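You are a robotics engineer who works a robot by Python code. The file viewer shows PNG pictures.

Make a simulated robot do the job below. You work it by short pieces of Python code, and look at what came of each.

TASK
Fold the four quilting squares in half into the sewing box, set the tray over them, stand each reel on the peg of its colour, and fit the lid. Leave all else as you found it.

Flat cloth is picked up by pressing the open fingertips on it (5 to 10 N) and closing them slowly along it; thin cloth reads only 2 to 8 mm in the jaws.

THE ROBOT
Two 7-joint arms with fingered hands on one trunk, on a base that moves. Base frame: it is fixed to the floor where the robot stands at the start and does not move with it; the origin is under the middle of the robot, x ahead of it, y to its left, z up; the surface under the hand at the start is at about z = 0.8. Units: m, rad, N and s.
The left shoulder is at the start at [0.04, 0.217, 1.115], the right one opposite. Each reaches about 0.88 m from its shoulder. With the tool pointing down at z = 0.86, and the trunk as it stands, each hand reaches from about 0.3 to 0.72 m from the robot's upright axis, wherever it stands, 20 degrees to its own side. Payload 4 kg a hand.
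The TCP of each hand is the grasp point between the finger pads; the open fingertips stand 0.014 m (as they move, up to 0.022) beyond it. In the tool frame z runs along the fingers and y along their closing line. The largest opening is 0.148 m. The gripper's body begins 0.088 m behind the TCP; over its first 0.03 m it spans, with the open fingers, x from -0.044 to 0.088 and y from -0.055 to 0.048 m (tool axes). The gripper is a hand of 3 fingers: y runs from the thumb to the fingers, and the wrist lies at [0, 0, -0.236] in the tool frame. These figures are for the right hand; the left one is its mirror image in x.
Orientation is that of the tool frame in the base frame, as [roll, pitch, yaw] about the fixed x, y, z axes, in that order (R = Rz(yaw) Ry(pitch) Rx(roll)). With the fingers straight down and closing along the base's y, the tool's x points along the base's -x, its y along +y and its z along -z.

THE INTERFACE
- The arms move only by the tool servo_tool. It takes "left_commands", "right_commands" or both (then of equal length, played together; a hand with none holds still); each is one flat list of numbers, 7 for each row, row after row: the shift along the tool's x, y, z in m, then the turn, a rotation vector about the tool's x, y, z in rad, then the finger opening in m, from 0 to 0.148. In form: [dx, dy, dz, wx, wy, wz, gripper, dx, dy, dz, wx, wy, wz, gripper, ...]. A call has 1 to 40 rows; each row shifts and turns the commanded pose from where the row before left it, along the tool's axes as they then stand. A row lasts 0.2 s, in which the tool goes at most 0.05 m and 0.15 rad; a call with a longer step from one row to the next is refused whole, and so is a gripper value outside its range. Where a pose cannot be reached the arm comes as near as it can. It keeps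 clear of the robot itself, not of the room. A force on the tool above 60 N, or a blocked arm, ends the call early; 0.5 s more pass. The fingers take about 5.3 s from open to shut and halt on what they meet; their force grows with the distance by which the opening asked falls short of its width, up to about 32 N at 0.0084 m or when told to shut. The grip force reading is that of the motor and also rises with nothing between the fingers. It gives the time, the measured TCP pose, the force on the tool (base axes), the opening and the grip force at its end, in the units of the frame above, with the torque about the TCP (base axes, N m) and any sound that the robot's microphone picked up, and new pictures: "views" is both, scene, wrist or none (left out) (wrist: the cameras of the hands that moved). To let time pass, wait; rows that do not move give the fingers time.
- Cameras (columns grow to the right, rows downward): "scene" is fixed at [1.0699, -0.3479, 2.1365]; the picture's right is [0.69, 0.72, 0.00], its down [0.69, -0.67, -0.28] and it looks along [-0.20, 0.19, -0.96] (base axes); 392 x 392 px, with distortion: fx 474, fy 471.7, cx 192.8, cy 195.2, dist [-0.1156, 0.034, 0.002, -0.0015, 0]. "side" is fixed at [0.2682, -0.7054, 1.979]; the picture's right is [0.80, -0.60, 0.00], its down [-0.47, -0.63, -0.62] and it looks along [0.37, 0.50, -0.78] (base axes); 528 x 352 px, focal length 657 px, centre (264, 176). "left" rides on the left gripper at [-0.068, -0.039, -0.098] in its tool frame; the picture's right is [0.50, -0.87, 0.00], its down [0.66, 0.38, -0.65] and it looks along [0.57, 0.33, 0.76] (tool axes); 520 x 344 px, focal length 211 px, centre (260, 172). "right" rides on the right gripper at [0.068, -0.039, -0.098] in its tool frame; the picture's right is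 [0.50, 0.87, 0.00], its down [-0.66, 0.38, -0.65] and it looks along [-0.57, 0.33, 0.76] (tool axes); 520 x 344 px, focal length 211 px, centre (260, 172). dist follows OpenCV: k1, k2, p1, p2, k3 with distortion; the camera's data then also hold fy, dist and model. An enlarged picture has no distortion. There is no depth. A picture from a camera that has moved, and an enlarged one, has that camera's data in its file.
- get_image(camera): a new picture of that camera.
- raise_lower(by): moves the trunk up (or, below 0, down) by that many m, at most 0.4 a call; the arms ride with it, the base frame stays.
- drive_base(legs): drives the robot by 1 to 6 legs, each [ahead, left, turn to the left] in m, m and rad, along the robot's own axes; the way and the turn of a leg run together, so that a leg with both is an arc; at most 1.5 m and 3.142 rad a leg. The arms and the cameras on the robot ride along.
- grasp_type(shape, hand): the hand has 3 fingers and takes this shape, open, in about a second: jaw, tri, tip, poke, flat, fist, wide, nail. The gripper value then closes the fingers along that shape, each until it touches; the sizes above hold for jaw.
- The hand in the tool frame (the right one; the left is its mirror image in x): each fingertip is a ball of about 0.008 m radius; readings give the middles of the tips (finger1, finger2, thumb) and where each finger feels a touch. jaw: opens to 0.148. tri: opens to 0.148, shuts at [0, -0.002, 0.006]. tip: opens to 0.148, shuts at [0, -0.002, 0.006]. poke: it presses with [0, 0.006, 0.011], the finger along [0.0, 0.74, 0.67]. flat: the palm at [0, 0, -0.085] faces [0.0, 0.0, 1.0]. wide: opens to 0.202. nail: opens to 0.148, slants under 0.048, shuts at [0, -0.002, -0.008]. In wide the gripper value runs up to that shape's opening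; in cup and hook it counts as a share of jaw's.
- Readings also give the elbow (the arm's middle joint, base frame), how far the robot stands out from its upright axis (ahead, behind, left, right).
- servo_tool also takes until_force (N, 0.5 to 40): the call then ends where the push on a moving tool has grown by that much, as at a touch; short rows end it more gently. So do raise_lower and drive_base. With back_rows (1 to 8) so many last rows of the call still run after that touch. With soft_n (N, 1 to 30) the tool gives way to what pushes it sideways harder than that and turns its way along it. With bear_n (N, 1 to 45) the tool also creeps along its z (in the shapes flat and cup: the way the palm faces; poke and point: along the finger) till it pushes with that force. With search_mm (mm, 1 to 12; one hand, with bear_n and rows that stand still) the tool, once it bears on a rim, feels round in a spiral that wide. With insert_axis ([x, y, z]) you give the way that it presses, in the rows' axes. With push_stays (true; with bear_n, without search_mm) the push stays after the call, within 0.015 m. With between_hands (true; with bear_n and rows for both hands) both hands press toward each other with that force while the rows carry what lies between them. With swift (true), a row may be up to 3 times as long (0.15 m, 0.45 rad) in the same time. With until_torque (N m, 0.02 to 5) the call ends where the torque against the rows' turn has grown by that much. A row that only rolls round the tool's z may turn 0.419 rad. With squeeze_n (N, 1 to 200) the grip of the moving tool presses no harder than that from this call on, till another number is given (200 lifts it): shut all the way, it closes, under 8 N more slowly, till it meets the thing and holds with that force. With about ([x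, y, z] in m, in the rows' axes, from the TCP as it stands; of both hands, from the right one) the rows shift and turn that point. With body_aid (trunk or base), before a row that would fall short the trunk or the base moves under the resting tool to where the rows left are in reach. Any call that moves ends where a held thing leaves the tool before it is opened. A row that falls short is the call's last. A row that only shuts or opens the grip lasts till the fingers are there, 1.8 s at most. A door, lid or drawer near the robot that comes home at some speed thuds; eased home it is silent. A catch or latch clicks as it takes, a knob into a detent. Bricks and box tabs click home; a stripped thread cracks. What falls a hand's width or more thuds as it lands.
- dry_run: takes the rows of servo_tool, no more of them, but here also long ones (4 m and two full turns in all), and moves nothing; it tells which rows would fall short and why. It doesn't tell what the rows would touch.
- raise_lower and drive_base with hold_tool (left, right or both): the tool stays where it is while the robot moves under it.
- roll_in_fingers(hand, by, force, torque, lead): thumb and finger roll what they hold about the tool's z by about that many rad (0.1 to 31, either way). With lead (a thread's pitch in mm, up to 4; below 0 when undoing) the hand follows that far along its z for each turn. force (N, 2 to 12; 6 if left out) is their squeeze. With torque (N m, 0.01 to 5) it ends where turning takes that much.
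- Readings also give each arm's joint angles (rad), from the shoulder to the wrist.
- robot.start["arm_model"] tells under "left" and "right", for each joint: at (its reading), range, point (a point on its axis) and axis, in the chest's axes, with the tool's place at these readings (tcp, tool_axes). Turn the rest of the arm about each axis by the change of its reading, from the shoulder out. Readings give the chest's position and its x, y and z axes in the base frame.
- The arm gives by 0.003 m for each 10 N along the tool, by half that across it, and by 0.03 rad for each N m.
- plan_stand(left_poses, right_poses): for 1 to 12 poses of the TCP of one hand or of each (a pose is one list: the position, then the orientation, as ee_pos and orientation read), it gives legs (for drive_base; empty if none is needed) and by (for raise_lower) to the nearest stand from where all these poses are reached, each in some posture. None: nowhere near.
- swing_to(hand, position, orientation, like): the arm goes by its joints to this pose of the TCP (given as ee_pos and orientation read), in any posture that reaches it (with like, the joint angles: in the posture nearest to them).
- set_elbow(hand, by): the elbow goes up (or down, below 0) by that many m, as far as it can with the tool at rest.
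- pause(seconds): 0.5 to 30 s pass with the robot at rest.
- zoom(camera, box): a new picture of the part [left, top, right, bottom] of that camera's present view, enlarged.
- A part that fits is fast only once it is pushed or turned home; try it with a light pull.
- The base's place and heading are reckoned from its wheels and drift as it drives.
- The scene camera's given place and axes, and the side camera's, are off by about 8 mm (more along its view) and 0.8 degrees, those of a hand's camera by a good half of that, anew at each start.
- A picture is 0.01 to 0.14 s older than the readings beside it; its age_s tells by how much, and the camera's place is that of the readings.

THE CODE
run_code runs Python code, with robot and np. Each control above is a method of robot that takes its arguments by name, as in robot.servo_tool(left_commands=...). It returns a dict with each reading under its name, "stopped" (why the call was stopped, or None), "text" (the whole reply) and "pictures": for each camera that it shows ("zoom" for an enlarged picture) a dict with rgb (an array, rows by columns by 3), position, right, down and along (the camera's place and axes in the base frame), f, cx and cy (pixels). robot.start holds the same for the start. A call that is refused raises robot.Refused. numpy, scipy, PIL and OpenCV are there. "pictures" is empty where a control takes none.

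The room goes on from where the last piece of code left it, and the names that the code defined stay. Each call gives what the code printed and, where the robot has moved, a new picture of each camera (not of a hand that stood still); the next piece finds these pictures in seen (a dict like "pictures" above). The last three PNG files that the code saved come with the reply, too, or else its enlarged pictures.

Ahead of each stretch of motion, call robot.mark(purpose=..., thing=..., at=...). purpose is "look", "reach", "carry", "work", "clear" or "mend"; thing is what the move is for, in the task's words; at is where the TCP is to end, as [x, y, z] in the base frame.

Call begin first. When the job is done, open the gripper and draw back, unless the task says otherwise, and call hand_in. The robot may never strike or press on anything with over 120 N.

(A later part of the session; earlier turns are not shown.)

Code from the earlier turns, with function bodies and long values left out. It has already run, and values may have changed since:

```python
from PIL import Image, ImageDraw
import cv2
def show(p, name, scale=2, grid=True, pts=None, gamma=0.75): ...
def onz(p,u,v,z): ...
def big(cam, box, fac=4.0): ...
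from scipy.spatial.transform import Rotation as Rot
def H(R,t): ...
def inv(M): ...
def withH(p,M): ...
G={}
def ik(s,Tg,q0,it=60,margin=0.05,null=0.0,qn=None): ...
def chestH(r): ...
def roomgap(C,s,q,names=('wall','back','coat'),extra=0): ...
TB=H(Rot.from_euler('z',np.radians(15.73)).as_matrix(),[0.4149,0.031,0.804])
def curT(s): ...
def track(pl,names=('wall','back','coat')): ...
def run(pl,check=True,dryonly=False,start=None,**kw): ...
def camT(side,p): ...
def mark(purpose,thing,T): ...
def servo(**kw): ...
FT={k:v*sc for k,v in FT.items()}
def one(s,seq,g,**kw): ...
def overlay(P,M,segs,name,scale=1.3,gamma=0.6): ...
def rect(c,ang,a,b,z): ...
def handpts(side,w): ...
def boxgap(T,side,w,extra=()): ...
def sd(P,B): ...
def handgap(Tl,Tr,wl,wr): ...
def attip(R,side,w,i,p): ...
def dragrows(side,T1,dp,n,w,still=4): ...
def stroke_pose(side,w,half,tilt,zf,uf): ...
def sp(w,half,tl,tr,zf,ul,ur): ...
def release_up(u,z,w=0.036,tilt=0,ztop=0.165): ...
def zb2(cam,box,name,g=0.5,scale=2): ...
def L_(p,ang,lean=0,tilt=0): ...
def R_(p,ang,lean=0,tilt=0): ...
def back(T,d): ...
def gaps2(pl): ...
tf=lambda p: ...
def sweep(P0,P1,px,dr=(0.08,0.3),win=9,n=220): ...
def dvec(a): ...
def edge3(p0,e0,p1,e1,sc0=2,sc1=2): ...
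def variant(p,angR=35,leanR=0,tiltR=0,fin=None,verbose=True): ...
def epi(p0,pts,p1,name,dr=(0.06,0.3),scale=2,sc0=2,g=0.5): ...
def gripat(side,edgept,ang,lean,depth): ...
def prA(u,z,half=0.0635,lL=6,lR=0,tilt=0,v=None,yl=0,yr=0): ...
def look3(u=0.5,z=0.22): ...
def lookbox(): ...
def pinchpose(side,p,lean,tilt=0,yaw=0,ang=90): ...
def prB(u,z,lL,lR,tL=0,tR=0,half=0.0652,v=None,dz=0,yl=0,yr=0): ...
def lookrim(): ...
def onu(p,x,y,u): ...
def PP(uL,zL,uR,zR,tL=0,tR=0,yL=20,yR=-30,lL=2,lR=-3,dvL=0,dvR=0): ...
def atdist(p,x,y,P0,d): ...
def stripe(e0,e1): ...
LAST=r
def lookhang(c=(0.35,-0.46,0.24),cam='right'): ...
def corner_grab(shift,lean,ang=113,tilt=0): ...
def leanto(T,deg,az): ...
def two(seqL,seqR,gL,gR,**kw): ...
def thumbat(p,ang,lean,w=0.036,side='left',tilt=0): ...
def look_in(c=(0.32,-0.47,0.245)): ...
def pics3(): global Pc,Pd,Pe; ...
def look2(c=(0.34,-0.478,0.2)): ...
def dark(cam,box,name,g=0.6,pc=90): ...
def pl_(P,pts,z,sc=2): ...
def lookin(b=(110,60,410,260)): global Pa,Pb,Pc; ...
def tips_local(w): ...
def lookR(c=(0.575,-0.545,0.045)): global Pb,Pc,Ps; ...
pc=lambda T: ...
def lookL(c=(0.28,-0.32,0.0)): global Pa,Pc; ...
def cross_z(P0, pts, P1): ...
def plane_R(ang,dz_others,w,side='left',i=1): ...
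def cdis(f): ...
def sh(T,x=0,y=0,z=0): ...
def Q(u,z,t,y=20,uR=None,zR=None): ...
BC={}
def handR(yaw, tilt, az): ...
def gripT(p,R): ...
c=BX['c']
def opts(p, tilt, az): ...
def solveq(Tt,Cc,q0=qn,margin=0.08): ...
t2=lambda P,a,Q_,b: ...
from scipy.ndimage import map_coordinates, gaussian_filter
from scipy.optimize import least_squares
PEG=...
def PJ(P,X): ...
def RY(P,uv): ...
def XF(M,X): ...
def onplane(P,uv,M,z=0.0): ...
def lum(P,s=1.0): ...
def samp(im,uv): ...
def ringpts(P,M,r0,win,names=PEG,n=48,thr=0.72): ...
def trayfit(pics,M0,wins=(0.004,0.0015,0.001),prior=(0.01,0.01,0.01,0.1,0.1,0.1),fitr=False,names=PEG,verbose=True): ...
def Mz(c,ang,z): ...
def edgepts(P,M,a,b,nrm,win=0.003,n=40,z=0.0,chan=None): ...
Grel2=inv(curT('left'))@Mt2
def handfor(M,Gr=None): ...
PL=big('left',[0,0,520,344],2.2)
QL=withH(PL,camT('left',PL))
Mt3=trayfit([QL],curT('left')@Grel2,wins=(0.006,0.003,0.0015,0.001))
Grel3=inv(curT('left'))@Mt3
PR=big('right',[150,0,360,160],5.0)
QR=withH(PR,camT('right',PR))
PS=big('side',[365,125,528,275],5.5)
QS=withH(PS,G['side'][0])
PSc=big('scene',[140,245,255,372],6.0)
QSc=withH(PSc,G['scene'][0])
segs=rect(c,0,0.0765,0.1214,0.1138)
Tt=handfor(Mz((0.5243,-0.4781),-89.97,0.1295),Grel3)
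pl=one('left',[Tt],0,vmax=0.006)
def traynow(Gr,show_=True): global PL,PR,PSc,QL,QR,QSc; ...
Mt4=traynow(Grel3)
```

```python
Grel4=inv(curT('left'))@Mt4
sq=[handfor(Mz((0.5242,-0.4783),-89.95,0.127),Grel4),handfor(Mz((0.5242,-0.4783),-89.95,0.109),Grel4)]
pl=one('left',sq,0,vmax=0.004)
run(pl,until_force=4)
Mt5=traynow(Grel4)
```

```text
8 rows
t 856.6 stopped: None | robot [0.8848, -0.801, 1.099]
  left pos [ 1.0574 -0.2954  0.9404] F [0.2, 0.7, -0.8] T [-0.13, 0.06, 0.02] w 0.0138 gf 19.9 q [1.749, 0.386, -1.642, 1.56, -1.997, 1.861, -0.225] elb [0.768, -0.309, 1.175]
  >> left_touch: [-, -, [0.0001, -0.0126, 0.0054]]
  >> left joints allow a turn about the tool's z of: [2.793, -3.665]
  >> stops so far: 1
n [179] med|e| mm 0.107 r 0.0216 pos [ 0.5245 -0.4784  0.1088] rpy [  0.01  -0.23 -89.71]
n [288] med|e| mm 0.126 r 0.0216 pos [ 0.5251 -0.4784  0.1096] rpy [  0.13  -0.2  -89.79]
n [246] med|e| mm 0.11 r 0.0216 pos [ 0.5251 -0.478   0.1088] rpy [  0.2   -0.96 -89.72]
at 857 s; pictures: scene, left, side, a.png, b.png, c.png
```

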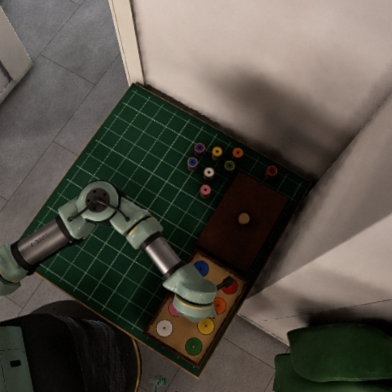

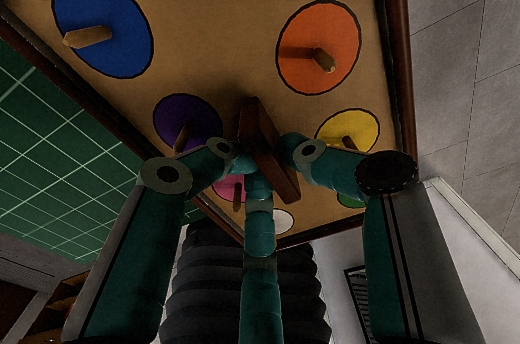

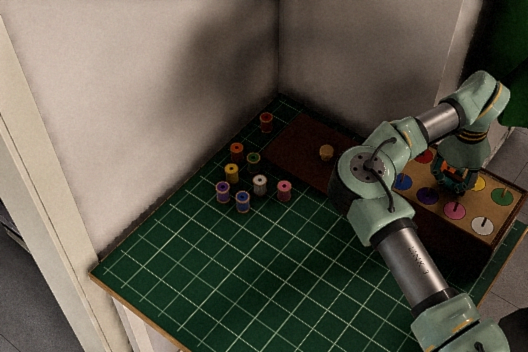

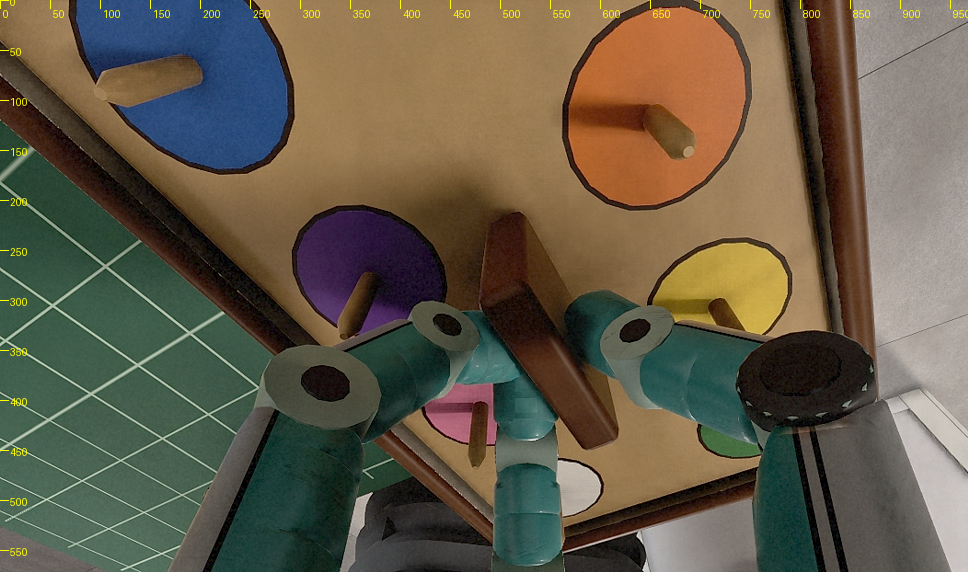

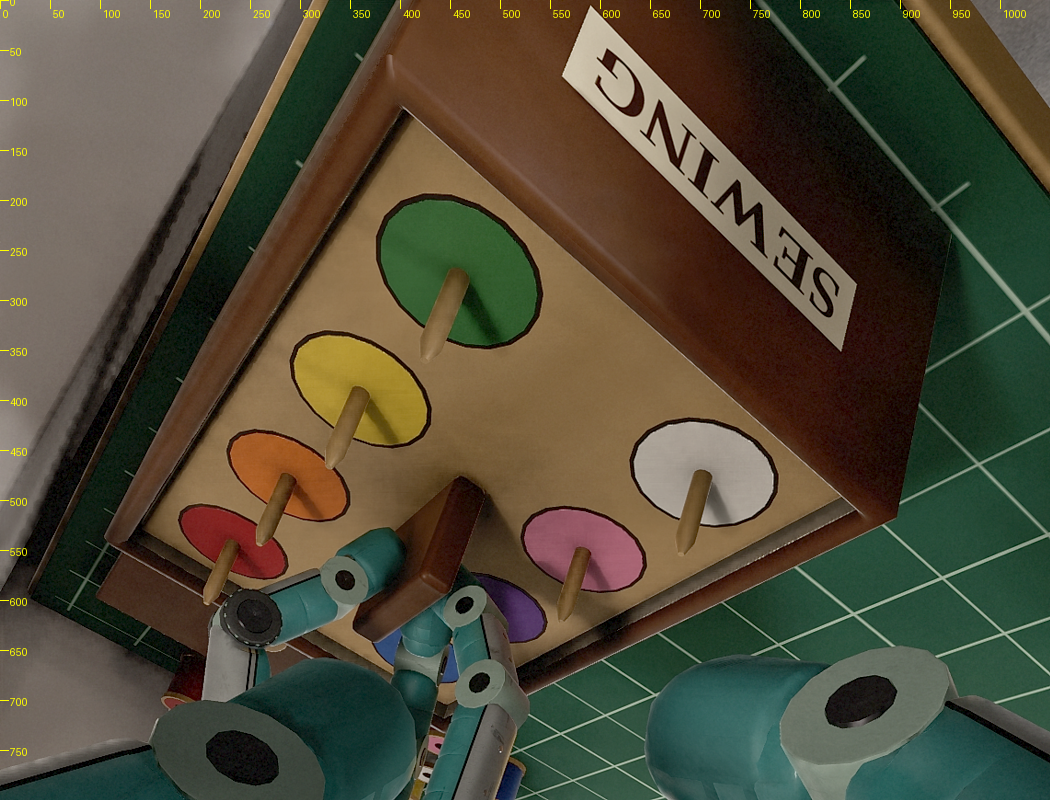

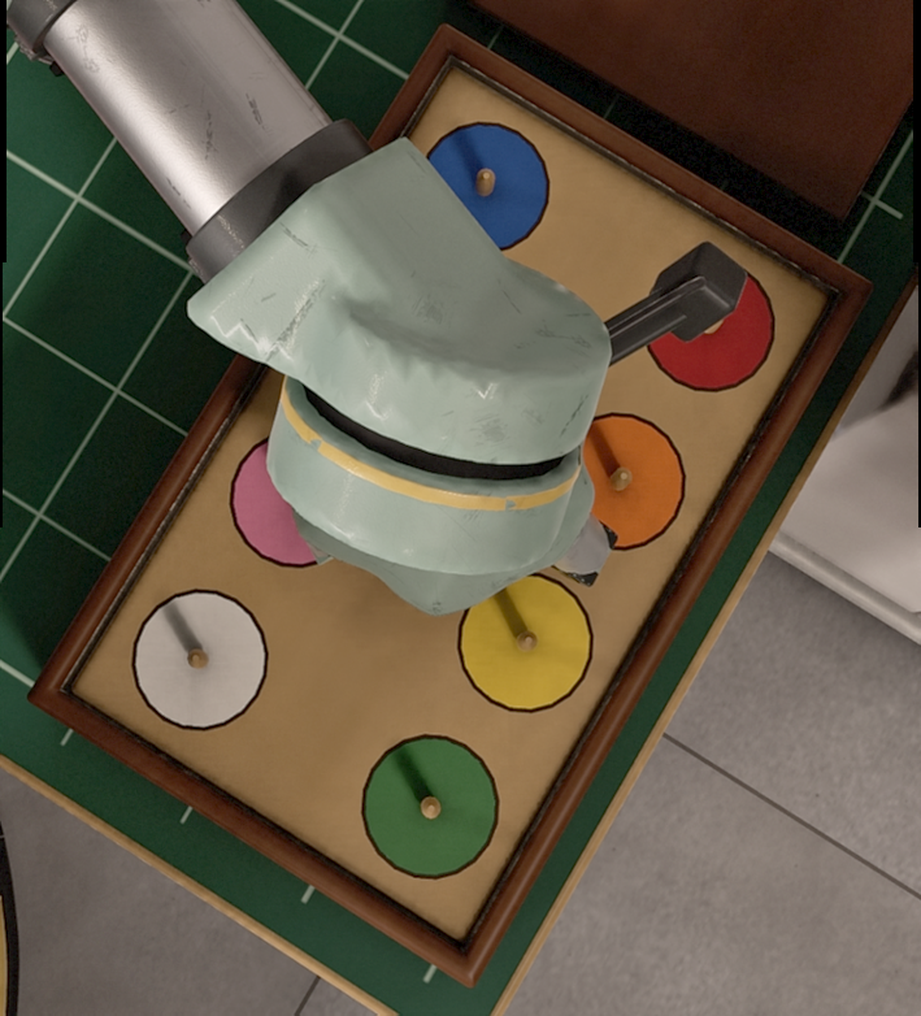

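```python
Grel5=inv(curT('left'))@Mt5
sq=[handfor(Mz((0.5242,-0.4782),-89.95,0.0545),Grel5)]
pl=one('left',sq,0,vmax=0.005)
run(pl,until_force=4)
print(LAST['text'][-400:])
Mt6=traynow(Grel5)
```

```text
13 rows
t 859.4 stopped: None | robot [0.8848, -0.801, 1.099]
  left pos [ 1.0566 -0.2958  0.8887] F [-0.2, 0.9, 3.2] T [-0.12, 0.12, 0.01] w 0.0138 gf 20.6 q [1.655, 0.391, -1.663, 1.581, -2.046, 1.78, -0.171] elb [0.768, -0.305, 1.142]
  >> left_touch: [-, -, [0.0004, -0.0113, 0.0055]]
  >> left joints allow a turn about the tool's z of: [2.793, -3.665]
  >> stops so far: 1
58, 2.32, -1.894, -0.305]
right_elbow: [1.425, -0.712, 1.166]
left joints allow a turn about the tool's z of: [2.793, -3.665]
trunk travel left (down, up): [-0.286, 0.22]
robot x, y, heading: [0.8848, -0.801, 1.099]
stands out: [0.63, 0.28, 0.39, 0.52]
chest position: [0.8859, -0.7955, 1.1146]
chest axes: [[0.4555, 0.8902, -0.0044], [-0.8902, 0.4555, 0.0005], [0.0024, 0.0037, 1.0]]
stops so far: 1
n [178] med|e| mm 0.1 r 0.0216 pos [ 0.5236 -0.4786  0.0575] rpy [ -0.04  -0.05 -89.73]
n [234] med|e| mm 0.113 r 0.0216 pos [ 0.5243 -0.4783  0.0583] rpy [  0.08   0.1  -89.77]
n [237] med|e| mm 0.12 r 0.0216 pos [ 0.5241 -0.4782  0.0586] rpy [  0.49  -1.06 -89.72]
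at 859 s; pictures: scene, left, side, a.png, b.png, c.png
```

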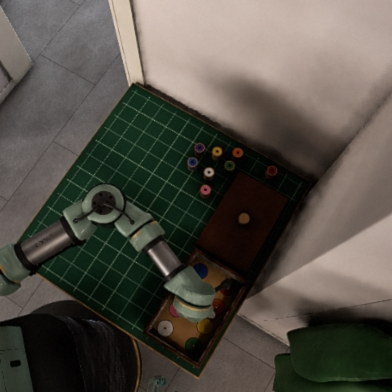

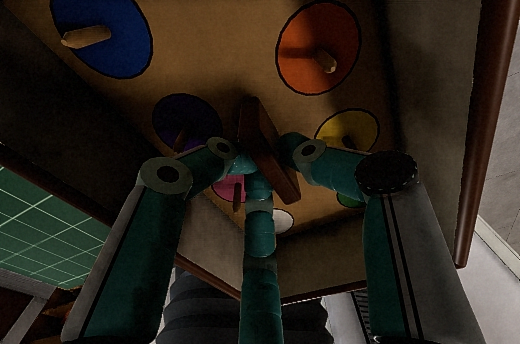

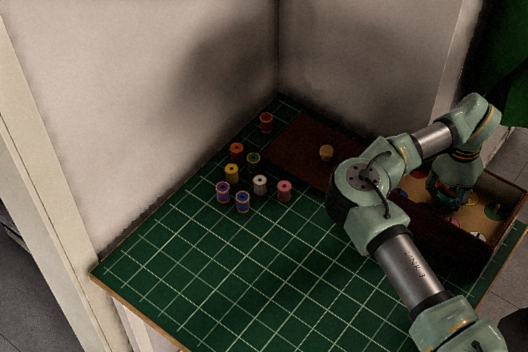

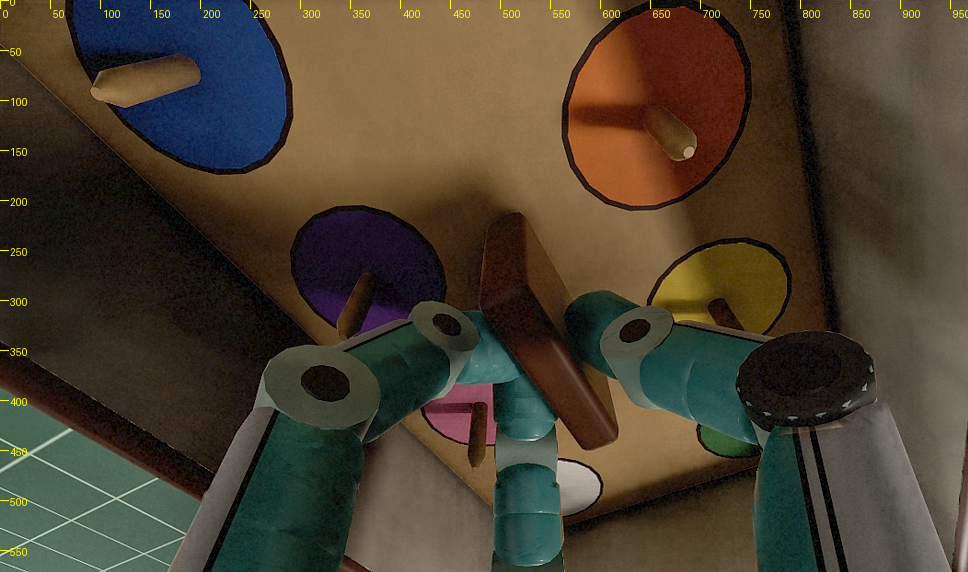

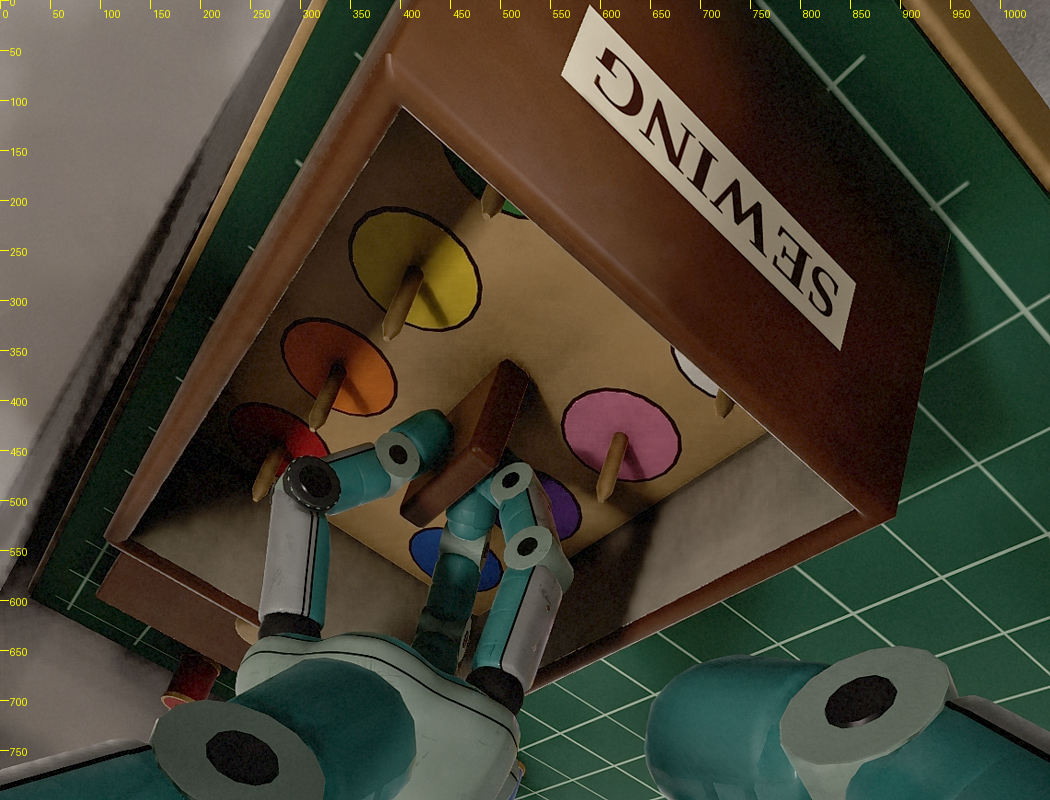

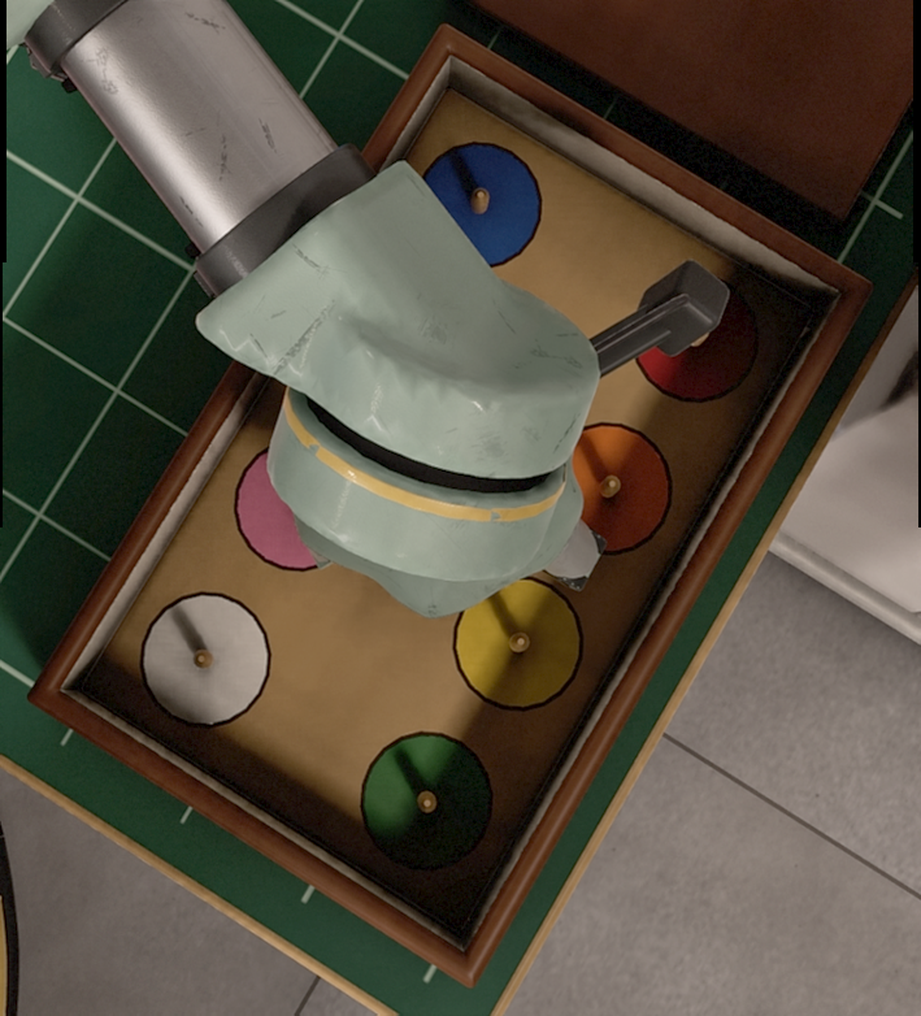

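```python
MT=Mz((0.5238,-0.4785),-89.74,0.0575)
REEL={k:np.array(FT['r'+k][:2],float) for k in PEG}
DONE=set()
def pegxy(n): return XF(MT,[*PEG[n],0])[0][:2]
def cyl_sd(P,c_,r,z0,z1):
    dr=np.hypot(P[:,0]-c_[0],P[:,1]-c_[1])-r; dz=np.maximum(z0-P[:,2],P[:,2]-z1)
    return np.hypot(np.maximum(dr,0),np.maximum(dz,0))+np.minimum(np.maximum(dr,dz),0)
_HP={}
def hpts(w):
    k=round(w,4)
    if k not in _HP: _HP[k]=handpts('left',k)
    return _HP[k]
def scenegap(T,w,skip=None,done=None,gone=None):
    done=DONE if done is None else done; gone=done if gone is None else gone
    h=hpts(w); P=XF(T,h[:,:3]); r=h[:,3]; out={}
    for n in PEG:
        if n==skip: continue
        if n in done: out['R'+n]=(cyl_sd(P,pegxy(n),0.016,0.0575,0.0975)-r).min()
        else: out['p'+n]=(cyl_sd(P,pegxy(n),0.003,0.0575,0.086)-r).min()
        if n not in gone: out['r'+n]=(cyl_sd(P,REEL[n],0.015,0,0.04)-r).min()
    out['handle']=(sd(XF(inv(MT),P),(np.array([-0.028,-0.006,0]),np.array([0.028,0.006,0.04])))-r).min()
    out['lid']=(sd(P,(np.array([0.423,-0.321,0]),np.array([0.592,-0.061,0.017])))-r).min()
    out['knob']=(cyl_sd(P,(0.508,-0.191),0.016,0,0.04)-r).min()
    out['table']=(P[:,2]-r).min()
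    g,n=boxgap(T,'left',w); out['box'+n]=g
    n=min(out,key=out.get); return round(float(out[n]),4),n
CORN={'white':225,'blue':135,'green':-45,'red':45}
for n,az in CORN.items():
  for tilt in (15,18,21,24):
    res=[]
    for dy in (-10,0,10):
        for z in np.arange(0.08,0.125,0.001):
            p=np.r_[pegxy(n),z]+0.0008*np.r_[dvec(az+180)[:2],0]
            T=gripT(p,handR(az+dy+240,tilt,az+180))
            g=scenegap(T,0.034,skip=n,done=set())
            if g[0]>=0.0035: res.append((round(z,3),dy,g[1])); break
    print(n,tilt,res)
  break
MID={'pink':0,'purple':0,'yellow':180,'orange':180}
for n,az in MID.items():
  for tilt in (0,6,10,14):
    res=[]
    for dy in range(-40,41,5):
      for da in (-20,0,20):
        for z in np.arange(0.086,0.125,0.001):
            T=gripT(np.r_[pegxy(n),z],handR(az+dy,tilt,az+da))
            g=scenegap(T,0.034,skip=n,done=set(PEG)-{n})
            if g[0]>=0.0025: res.append((round(z,3),dy,da,g)); break
    res.sort(key=lambda a:(a[0],-a[3][0])); print(n,tilt,res[:3])
  if n=='purple': break
```

```text
white 15 [(np.float64(0.114), -10, 'box-u'), (np.float64(0.109), 0, 'box-v'), (np.float64(0.117), 10, 'box-v')]
white 18 [(np.float64(0.112), -10, 'box-u'), (np.float64(0.106), 0, 'box-v'), (np.float64(0.116), 10, 'box-v')]
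white 21 [(np.float64(0.109), -10, 'box-u'), (np.float64(0.103), 0, 'box-v'), (np.float64(0.114), 10, 'box-v')]
white 24 [(np.float64(0.106), -10, 'box-u'), (np.float64(0.098), 0, 'box-v'), (np.float64(0.111), 10, 'box-v')]
pink 0 [(np.float64(0.1), 0, -20, (0.0026, 'handle')), (np.float64(0.1), 0, 0, (0.0026, 'handle')), (np.float64(0.1), 0, 20, (0.0026, 'handle'))]
pink 6 [(np.float64(0.103), -5, 20, (0.0027, 'box-u')), (np.float64(0.103), 0, -20, (0.0025, 'handle')), (np.float64(0.104), 0, 20, (0.003, 'handle'))]
pink 10 [(np.float64(0.103), -10, 20, (0.0025, 'box-u')), (np.float64(0.104), -5, -20, (0.0025, 'handle')), (np.float64(0.105), -5, 20, (0.0033, 'handle'))]
pink 14 [(np.float64(0.104), -15, 20, (0.0026, 'box-u')), (np.float64(0.104), -10, -20, (0.0025, 'handle')), (np.float64(0.104), -10, 20, (0.0025, 'handle'))]
purple 0 [(np.float64(0.103), 0, -20, (0.0025, 'box-u')), (np.float64(0.103), 0, 0, (0.0025, 'box-u')), (np.float64(0.103), 0, 20, (0.0025, 'box-u'))]
purple 6 [(np.float64(0.104), 0, -20, (0.003, 'handle')), (np.float64(0.104), 0, 20, (0.003, 'handle')), (np.float64(0.104), 0, 0, (0.0029, 'handle'))]
purple 10 [(np.float64(0.105), 5, -20, (0.0031, 'handle')), (np.float64(0.105), 5, 20, (0.0031, 'handle')), (np.float64(0.105), 5, 0, (0.0029, 'handle'))]
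purple 14 [(np.float64(0.105), 10, -20, (0.003, 'handle')), (np.float64(0.105), 10, 20, (0.0028, 'box-u')), (np.float64(0.105), 10, 0, (0.0026, 'handle'))]
at 859 s; pictures: none, as the robot has not moved
```

```python
def placeT(n,zb,yaw,rho,az,theta,goff,azt=None):
    # reel frame: bottom centre; tilted by theta toward azt about the middle of the engaged peg
    azt=az if azt is None else azt
    ax=np.array([-np.sin(np.radians(azt)),np.cos(np.radians(azt)),0]); Rt=Rot.from_rotvec(np.radians(theta)*ax).as_matrix()
    piv=np.r_[pegxy(n),(zb+0.080)/2]; pb=piv+Rt@np.array([0,0,zb-piv[2]])
    Mr=H(Rt,pb); return Mr@gripT((0,0,goff),handR(yaw,rho,az)),Mr
for rho in (0,6,12,18):
    goff=0.0345-0.0215*np.sin(np.radians(rho))*0.9
    row=[]
    for theta in (0,4,6,8,10):
        for zb in np.arange(0.058,0.095,0.001):
            T,Mr=placeT('white',zb,225+240,rho,45,theta,goff)
            if scenegap(T,0.034,skip='white',done=set())[0]>=0.003: break
        play=(0.0085*np.cos(np.radians(theta))-0.006-max(0.080-zb,0)*np.sin(np.radians(theta)))/2
        row.append((theta,round(float(zb),3),round(float(play)*1000,2)))
    print(rho,round(goff,4),row)
Ps=zb2('side',(212,160,296,218),'a',g=0.6); Ps=withH(Ps,G['side'][0])
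Pq=zb2('scene',(182,135,247,200),'b',g=0.6); Pq=withH(Pq,G['scene'][0])
```

```text
0 0.0345 [(0, 0.086, 1.25), (4, 0.08, 1.24), (6, 0.077, 1.07), (8, 0.074, 0.79), (10, 0.071, 0.4)]
6 0.0325 [(0, 0.084, 1.25), (4, 0.078, 1.17), (6, 0.074, 0.91), (8, 0.071, 0.58), (10, 0.067, 0.06)]
12 0.0305 [(0, 0.082, 1.25), (4, 0.074, 1.03), (6, 0.07, 0.7), (8, 0.065, 0.16), (10, 0.061, -0.46)]
18 0.0285 [(0, 0.078, 1.25), (4, 0.069, 0.86), (6, 0.063, 0.34), (8, 0.058, -0.32), (10, 0.058, -0.72)]
at 859 s; pictures: a.png, b.png
```

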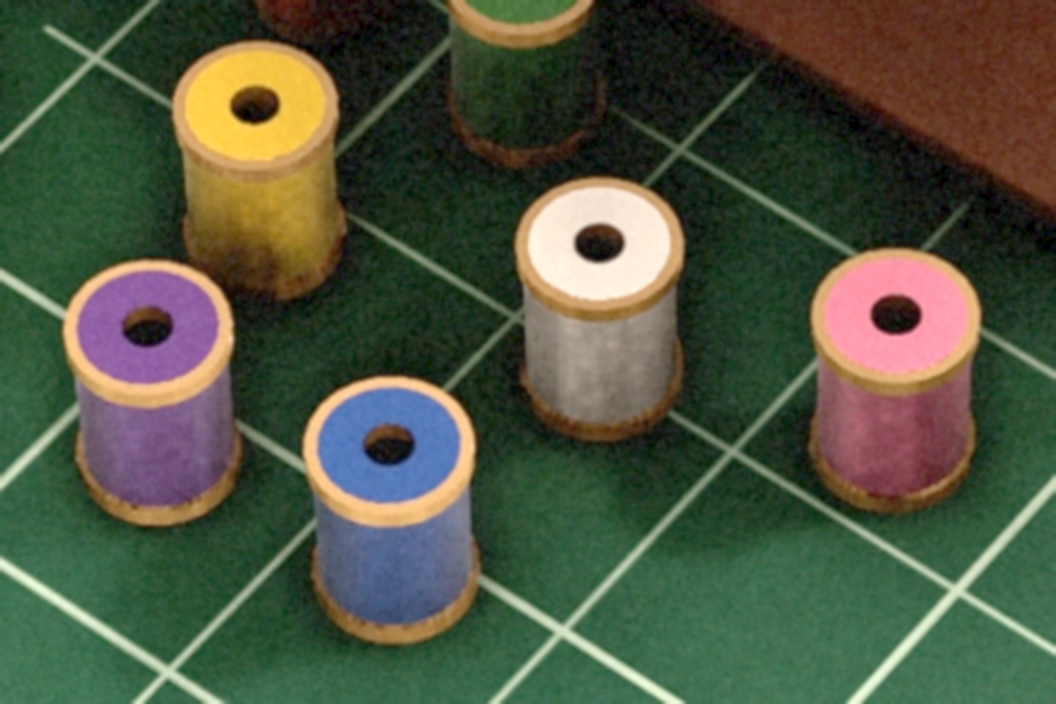

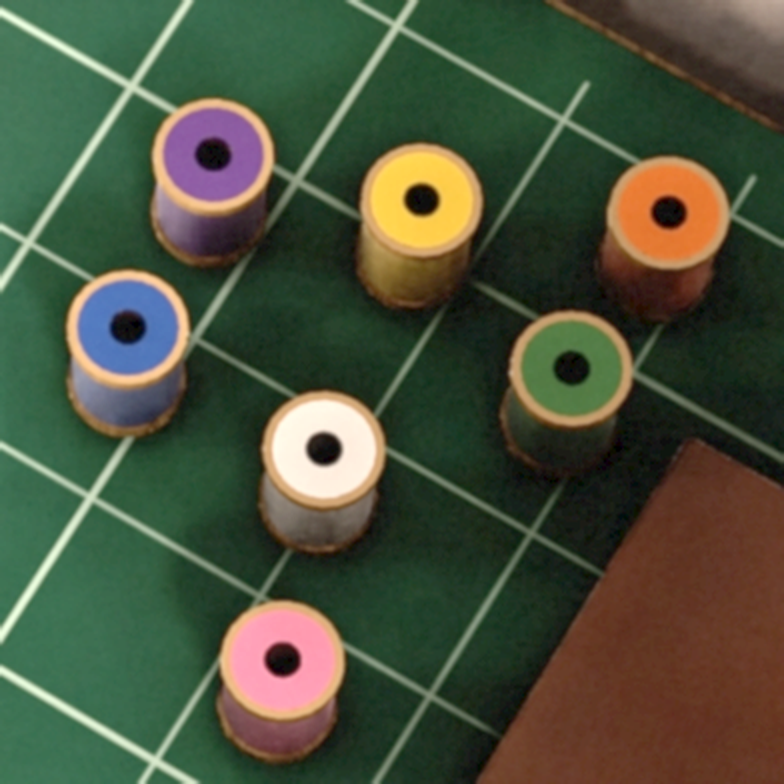

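```python
Ccur=lambda: inv(TB)@chestH(LAST)
def goff_(rho): return 0.0345-0.0215*np.sin(np.radians(rho))*0.9
def pickT(n,yaw,rho,az,xy=None,dz=0.0):
    return gripT(np.r_[REEL[n] if xy is None else xy,goff_(rho)+dz],handR(yaw,rho,az))
def pickgap(n,yaw,rho,az,w=0.041,done=None):
    return min(scenegap(pickT(n,yaw,rho,az,dz=dz),w,skip=n,done=done) for dz in (0,0.01,0.025))
def ikc(T,Cc=None,q0=None):
    Cc=Ccur() if Cc is None else Cc
    q,e=ik('left',inv(Cc)@T,np.array(LAST['left_joint angles']) if q0 is None else q0,margin=0.05)
    return q,e,min(roomgap(Cc,'left',q).values())
for outer in (30,40,50,60,70):
    T=pickT('blue',outer-120,12,outer+180); q,e,g=ikc(T)
    print('blue',outer,pickgap('blue',outer-120,12,outer+180),np.round(q,2),round(e,4),g)
for outer in (80,90,100,110):
    T=pickT('white',outer-120,12,outer+180); q,e,g=ikc(T)
    print('white',outer,pickgap('white',outer-120,12,outer+180,done={'blue'}),np.round(q,2),round(e,4),g)
for n,o in (('blue',135),('white',225)):
    T,Mr=placeT(n,0.070,o-120,12,o+180,6,goff_(12)); q,e,g=ikc(T); print(n,scenegap(T,0.034,skip=n),np.round(q,2),round(e,4),g,handgap(T,curT('right'),0.034,0.033))
```

```text
blue 30 (0.0114, 'rwhite') [ 1.59  0.8  -1.86  0.77 -1.69  1.41 -2.87] 0.0001 0.124
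blue 40 (0.0162, 'rwhite') [ 1.59  0.81 -1.86  0.83 -1.74  1.39 -2.63] 0.0001 0.127
blue 50 (0.0127, 'rpurple') [ 1.6   0.81 -1.86  0.86 -1.79  1.38 -2.4 ] 0.0 0.129
blue 60 (0.0077, 'rpurple') [ 1.6   0.81 -1.87  0.89 -1.84  1.39 -2.19] 0.0 0.132
blue 70 (0.0032, 'rpurple') [ 1.61  0.8  -1.87  0.9  -1.88  1.4  -1.99] 0.0001 0.133
white 80 (0.001, 'rpink') [ 1.57  0.61 -1.85  0.68 -1.9   1.46 -1.85] 0.0001 0.136
white 90 (0.0077, 'rpink') [ 1.57  0.58 -1.86  0.64 -1.93  1.49 -1.7 ] 0.0001 0.124
white 100 (0.0144, 'ryellow') [ 1.56  0.53 -1.86  0.57 -1.95  1.53 -1.56] 0.0001 0.112
white 110 (0.0151, 'ryellow') [ 1.55  0.48 -1.86  0.46 -1.96  1.58 -1.46] 0.0002 0.102
blue (0.0037, 'box-u') [ 1.78  0.31 -1.9   1.36 -2.14  1.98 -0.21] 0.0 0.079 0.1998
white (0.0031, 'box-v') [ 1.53  0.29 -1.46  1.54 -2.1   2.22  1.52] 0.0 0.107 0.0881
at 859 s; pictures: none, as the robot has not moved
```

```python
def lift(T,dz,d=(0,0)): return H(T[:3,:3],T[:3,3]+np.array([d[0],d[1],dz]))
def mid(A,B,t,z=None):
    R=Rot.from_matrix(A[:3,:3]); dR=(R.inv()*Rot.from_matrix(B[:3,:3])).as_rotvec()
    M=H((R*Rot.from_rotvec(dR*t)).as_matrix(),A[:3,3]*(1-t)+B[:3,3]*t)
    if z is not None: M[2,3]=z
    return M
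def pathgap(pl,w=None,skip=None,done=None,gone=None):
    return min(scenegap(inv(TB)@T,(g if w is None else w),skip=skip,done=done,gone=gone) for T,g in zip(*pl['left']))
GR=dict(n='blue',yaw=-75,rho=12,az=225)
Tp=pickT('blue',-75,12,225); Th=lift(Tp,0.05)
T0=curT('left')
seq=[lift(T0,0.075),mid(T0,Th,0.3,0.18),mid(T0,Th,0.85,0.135),Th]
pl=one('left',seq,[0.034,0.034,0.036,0.041,0.041],vmax=0.04)
t=run(pl,dryonly=True); print(pathgap(pl),track(pl))
for T,g in zip(*pl['left']): print(scenegap(inv(TB)@T,g),end=' ')
```

```text
DRY 15 rows: every row is in reach
(0.0026, 'handle') {'left': (array([ 1.69,  0.82, -1.87,  0.87, -1.8 ,  1.49, -2.54]), array([ 0.084, -0.375,  0.34 ]), {'wall': 0.128, 'back': 0.075, 'coat': 0.177})}
(0.0026, 'handle') (0.0178, 'handle') (0.0492, 'handle') (0.0428, 'box-u') (0.0408, 'box-u') (0.0424, 'box-u') (0.0384, 'box+v') (0.0418, 'box-u') (0.064, 'box-u') (0.0912, 'box+v') (0.0909, 'rpink') (0.0769, 'rpink') (0.0526, 'rblue') (0.0367, 'rblue') (0.0305, 'rblue')
at 859 s; pictures: scene, side
```

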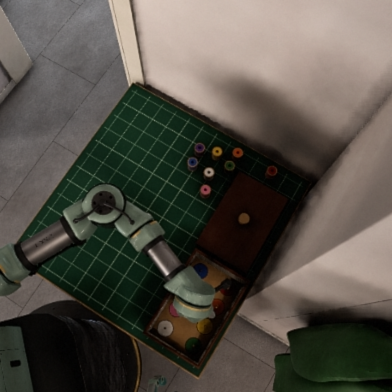

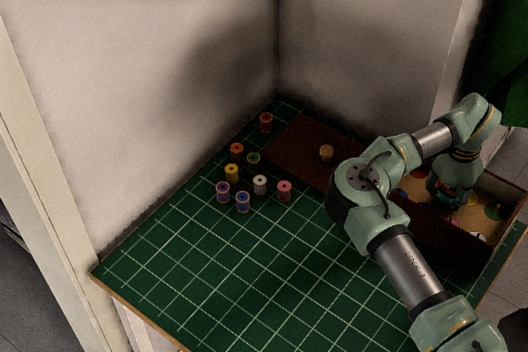

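```python
mark('clear','tray',seq[0])
servo(left_commands=[0,0,0,0,0,0,0.036])
T0=curT('left')
seq=[lift(T0,0.075),mid(T0,Th,0.3,0.18),mid(T0,Th,0.85,0.135),Th]
pl=one('left',seq,[0.036,0.036,0.038,0.041,0.041],vmax=0.04)
mark('reach','blue reel',Tp)
run(pl)
def zoomat(cam,X,half,fac=None):
    P0=robot.get_image(camera=cam)['pictures'][cam]
    P0=withH(P0,camT(cam,P0) if cam in('left','right') else G[cam][0])
    u,v=PJ(P0,X)[0]; W,Hh=P0['rgb'].shape[1],P0['rgb'].shape[0]
    hw=half*W/Hh; u=float(np.clip(u,hw,W-hw)); v=float(np.clip(v,half,Hh-half))
    p=robot.zoom(camera=cam,box=[u-hw,v-half,u+hw,v+half])['pictures']['zoom']
    return withH(p,camT(cam,p) if cam in('left','right') else G[cam][0])
Pz=zoomat('left',np.r_[REEL['blue'],0.02],36); show(Pz,'a',2,gamma=0.6,grid=True)
PL=big('left',[60,0,460,300],2.6); QL=withH(PL,camT('left',PL)); show(PL,'b',1,gamma=0.6)
```

```text
t 861.2 stopped: None | robot [0.8848, -0.801, 1.099]
  left pos [ 1.0573 -0.2956  0.8885] F [0.3, 0.6, 1.3] T [-0.1, 0.07, 0.01] w 0.0383 gf 0.1 q [1.656, 0.391, -1.665, 1.58, -2.046, 1.78, -0.171] elb [0.768, -0.305, 1.142]
  >> left joints allow a turn about the tool's z of: [2.793, -3.665]
  >> stops so far: 1
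15 rows
t 865.5 stopped: None | robot [0.8848, -0.801, 1.099]
  left pos [ 0.741  -0.0121  0.886 ] F [0.3, 0.0, 0.3] T [-0.02, 0.06, 0.02] w 0.0418 gf 0.1 q [1.71, 0.843, -1.878, 0.918, -1.806, 1.48, -2.51] elb [0.602, -0.316, 1.143]
  >> left joints allow a turn about the tool's z of: [0.349, -5.585]
  >> stops so far: 1
at 866 s; pictures: scene, left, side, a.png, b.png
```

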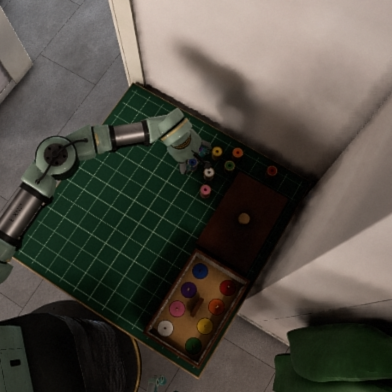

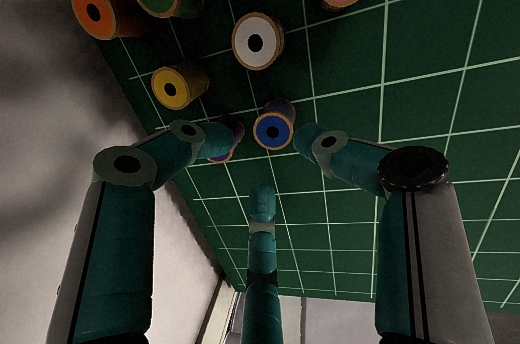

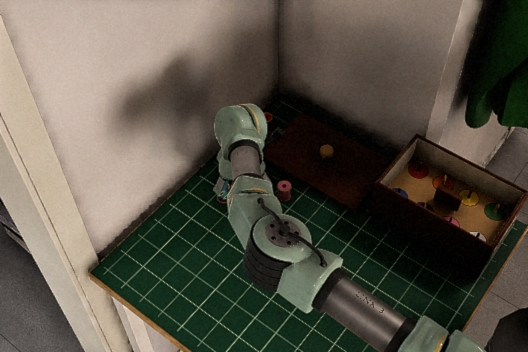

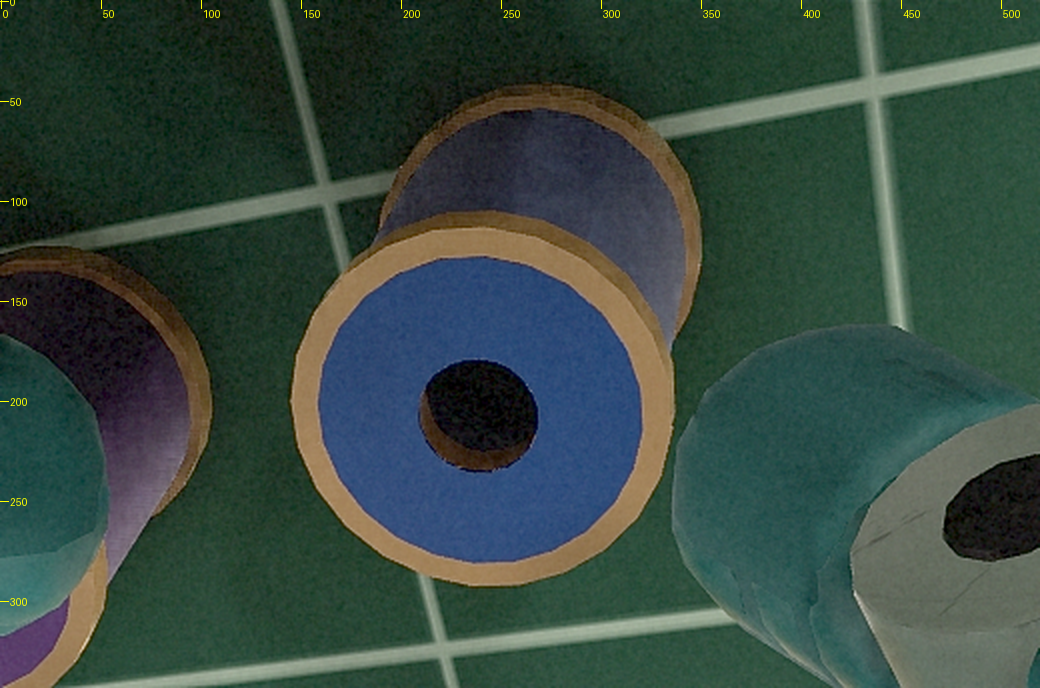

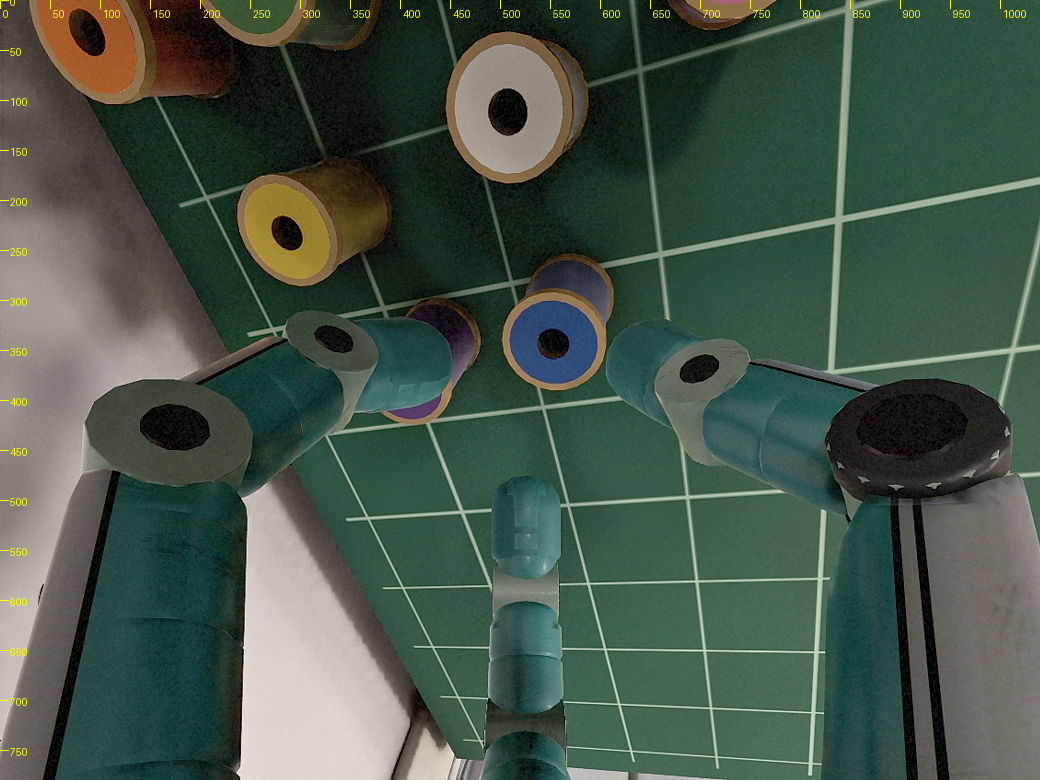

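```python
CIRC=[[0.0127,0.040,'all'],[0.0046,0.040,'all'],[0.015,0.040,'far'],[0.015,0.036,'near'],[0.0137,0.004,'near'],[0.015,0.0,'near']]
def occl(P,X,spheres):
    if spheres is None: return np.zeros(len(X),bool)
    o=np.array(P['position']); d=X-o; L=np.linalg.norm(d,axis=1); d=d/L[:,None]
    s=spheres[:,:3]-o; t=d@s.T; dist2=(s**2).sum(1)[None]-t**2
    return ((dist2<(spheres[:,3][None]+0.0012)**2)&(t<L[:,None]+0.002)&(t>0)).any(1)
def handspheres(side='left'):
    w=LAST[side+'_grip_width']; h=handpts(side,w)[:45].copy()
    tips=np.array(LAST[side+'_fingertips']); h=np.r_[h,np.c_[tips,np.full(3,0.0093)]]
    return np.c_[XF(curT(side),h[:,:3]),h[:,3]]
def reeledges(P,M,winm,sph=None,circ=None,n=60,thr=7):
    circ=CIRC if circ is None else circ
    if 'sm' not in P: P['sm']=[gaussian_filter(np.sqrt(P['rgb'][...,k].astype(float))*16,1.2) for k in range(3)]
    o=XF(inv(M),P['position'])[0]; azc=np.arctan2(o[1],o[0]); out=[]
    for ci,(r,z,vis) in enumerate(circ):
        a=np.linspace(0,2*np.pi,n,endpoint=False); ca=np.cos(a-azc)
        a=a[{'all':ca>-2,'far':ca<-0.05,'near':ca>0.3}[vis]]
        Xl=np.c_[r*np.cos(a),r*np.sin(a),z+0*a]
        if z<0.02:
            t=(0.036-z)/(o[2]-z); Y=Xl+(o-Xl)*t; keep=np.hypot(Y[:,0],Y[:,1])>0.0158; a=a[keep]; Xl=Xl[keep]
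        if not len(a): continue
        X=XF(M,Xl); ok=~occl(P,X,sph); uv=PJ(P,X); tg=PJ(P,XF(M,Xl+1e-5*np.c_[-np.sin(a),np.cos(a),0*a]))-uv
        nr=np.c_[tg[:,1],-tg[:,0]]/np.linalg.norm(tg,axis=1)[:,None]
        ppm=P['f']/((X.mean(0)-P['position'])@P['along']); wp=max(winm*ppm,2.5); s=np.arange(-wp-2,wp+2.01,0.5)
        for j in np.where(ok)[0]:
            pts=uv[j]+s[:,None]*nr[j]; v=np.stack([samp(c_,pts) for c_ in P['sm']],1)
            if np.isnan(v).any(): continue
            g=np.linalg.norm(v[4:]-v[:-4],axis=1); ss=s[2:-2]; i=int(np.argmax(g*np.exp(-0.5*(ss/wp)**2)))
            if 0<i<len(g)-1 and g[i]>thr and g[i]>=g[i-1] and g[i]>=g[i+1]:
                dl=0.5*(g[i-1]-g[i+1])/(g[i-1]-2*g[i]+g[i+1]-1e-9)*0.5
                out.append((ci,a[j],*(uv[j]+(ss[i]+dl)*nr[j]),*nr[j],ppm))
    return np.array(out).reshape(-1,7)
def reelfit(pics,M0,sph=None,prior=(0.01,0.01,0.01,0.2,0.2),wins=(0.002,0.0012,0.0007,0.0005),calib=False,verbose=True,search=0.0):
    x=np.zeros(5+len(CIRC)); C0=np.array([c_[:2] for c_ in CIRC],float)
    def Mx(x): return M0@H(np.eye(3),np.array([0,0,0.03]))@H(Rot.from_rotvec([x[3],x[4],0]).as_matrix(),x[:3])@H(np.eye(3),np.array([0,0,-0.03]))
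    if search:
        best=(-1,0,0)
        for dx in np.arange(-search,search+1e-6,0.001):
            for dy in np.arange(-search,search+1e-6,0.001):
                x[:2]=dx,dy; k=sum(len(reeledges(P,Mx(x),0.0006,sph,CIRC[:3],n=20,thr=12)) for P in pics)
                if k>best[0]: best=(k,dx,dy)
        x[:2]=best[1:]; wins=wins[1:]
    for win in wins:
        cc=[[C0[i,0]+x[5+i],C0[i,1],CIRC[i][2]] for i in range(len(CIRC))]
        D=[reeledges(P,Mx(x),win,sph,cc) for P in pics]
        def f(x):
            M=Mx(x); R=[]
            for P,d in zip(pics,D):
                if not len(d): continue
                ci=d[:,0].astype(int); r=C0[ci,0]+x[5+ci]
                uv=PJ(P,XF(M,np.c_[r*np.cos(d[:,1]),r*np.sin(d[:,1]),C0[ci,1]])); R.append(((uv-d[:,2:4])*d[:,4:6]).sum(1)/d[:,6]/0.00012)
            return np.r_[np.concatenate(R),x[:5]/np.array(prior),x[5:]/(0.01 if calib else 1e-7)]
        r=least_squares(f,x,loss='cauchy',x_scale=0.001); x=r.x
    M=Mx(x); e=r.fun[:-len(x)]*0.12
    if verbose:
        print('reel n',[np.bincount(d[:,0].astype(int),minlength=6).tolist() for d in D],'med|e|',np.round(np.median(np.abs(e)),3),'bottom',np.round(M[:3,3],4),'tilt',round(float(np.degrees(np.arccos(M[2,2]))),1),'az',round(float(np.degrees(np.arctan2(M[1,2],M[0,2])))))
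        if calib: print('radii',C0[:,0]+x[5:])
    return M
def drawreel(P,M,name,scale=2,extra=(),g=0.55):
    im=P['rgb'].astype(float); im=(255*np.clip(im/max(np.percentile(im,99),40),0,1)**g).astype(np.uint8); im=cv2.resize(im,None,fx=scale,fy=scale,interpolation=cv2.INTER_CUBIC)
    a=np.linspace(0,2*np.pi,40)
    for r,z,_ in CIRC:
        for p in PJ(P,XF(M,np.c_[r*np.cos(a),r*np.sin(a),z+0*a]))*scale-0.5: cv2.circle(im,tuple(np.round(p).astype(int).tolist()),1,(255,255,0),-1)
    for X in extra:
        for p in PJ(P,X)*scale-0.5: cv2.circle(im,tuple(np.round(p).astype(int).tolist()),1,(255,0,255),-1)
    Image.fromarray(im).save(name+'.png')
Mr=reelfit([Pz],Mz(REEL['blue'],0,0),handspheres(),prior=(0.01,0.01,1e-6,1e-5,1e-5),calib=True,search=0.003)
drawreel(Pz,Mr,'a')
Mr2=reelfit([Pz],Mr,handspheres())
for n in ('white','yellow'): reelfit([QL],Mz(REEL[n],0,0),handspheres(),prior=(0.01,0.01,1e-6,1e-5,1e-5),calib=True,search=0.003); print(REEL[n])
print(REEL['blue'])
```

```text
reel n [[58, 53, 22, 21, 23, 17]] med|e| 0.034 bottom [ 0.2932 -0.1202 -0.    ] tilt 0.0 az 47
radii [0.0127 0.0047 0.0148 0.0149 0.0137 0.0148]
reel n [[57, 48, 19, 17, 22, 20]] med|e| 0.05 bottom [ 0.293  -0.1202 -0.0003] tilt 0.2 az 6
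reel n [[48, 55, 27, 19, 14, 17]] med|e| 0.025 bottom [ 0.3512 -0.1221  0.    ] tilt 0.0 az 58
radii [0.0127 0.0046 0.0149 0.015  0.0137 0.0149]
[ 0.3494 -0.1222]
reel n [[55, 57, 26, 8, 11, 12]] med|e| 0.022 bottom [ 0.3381 -0.0528 -0.    ] tilt 0.0 az 62
radii [0.0127 0.0046 0.0148 0.0149 0.0138 0.0148]
[ 0.3361 -0.053 ]
[ 0.2912 -0.1205]
at 866 s; pictures: a.png
```

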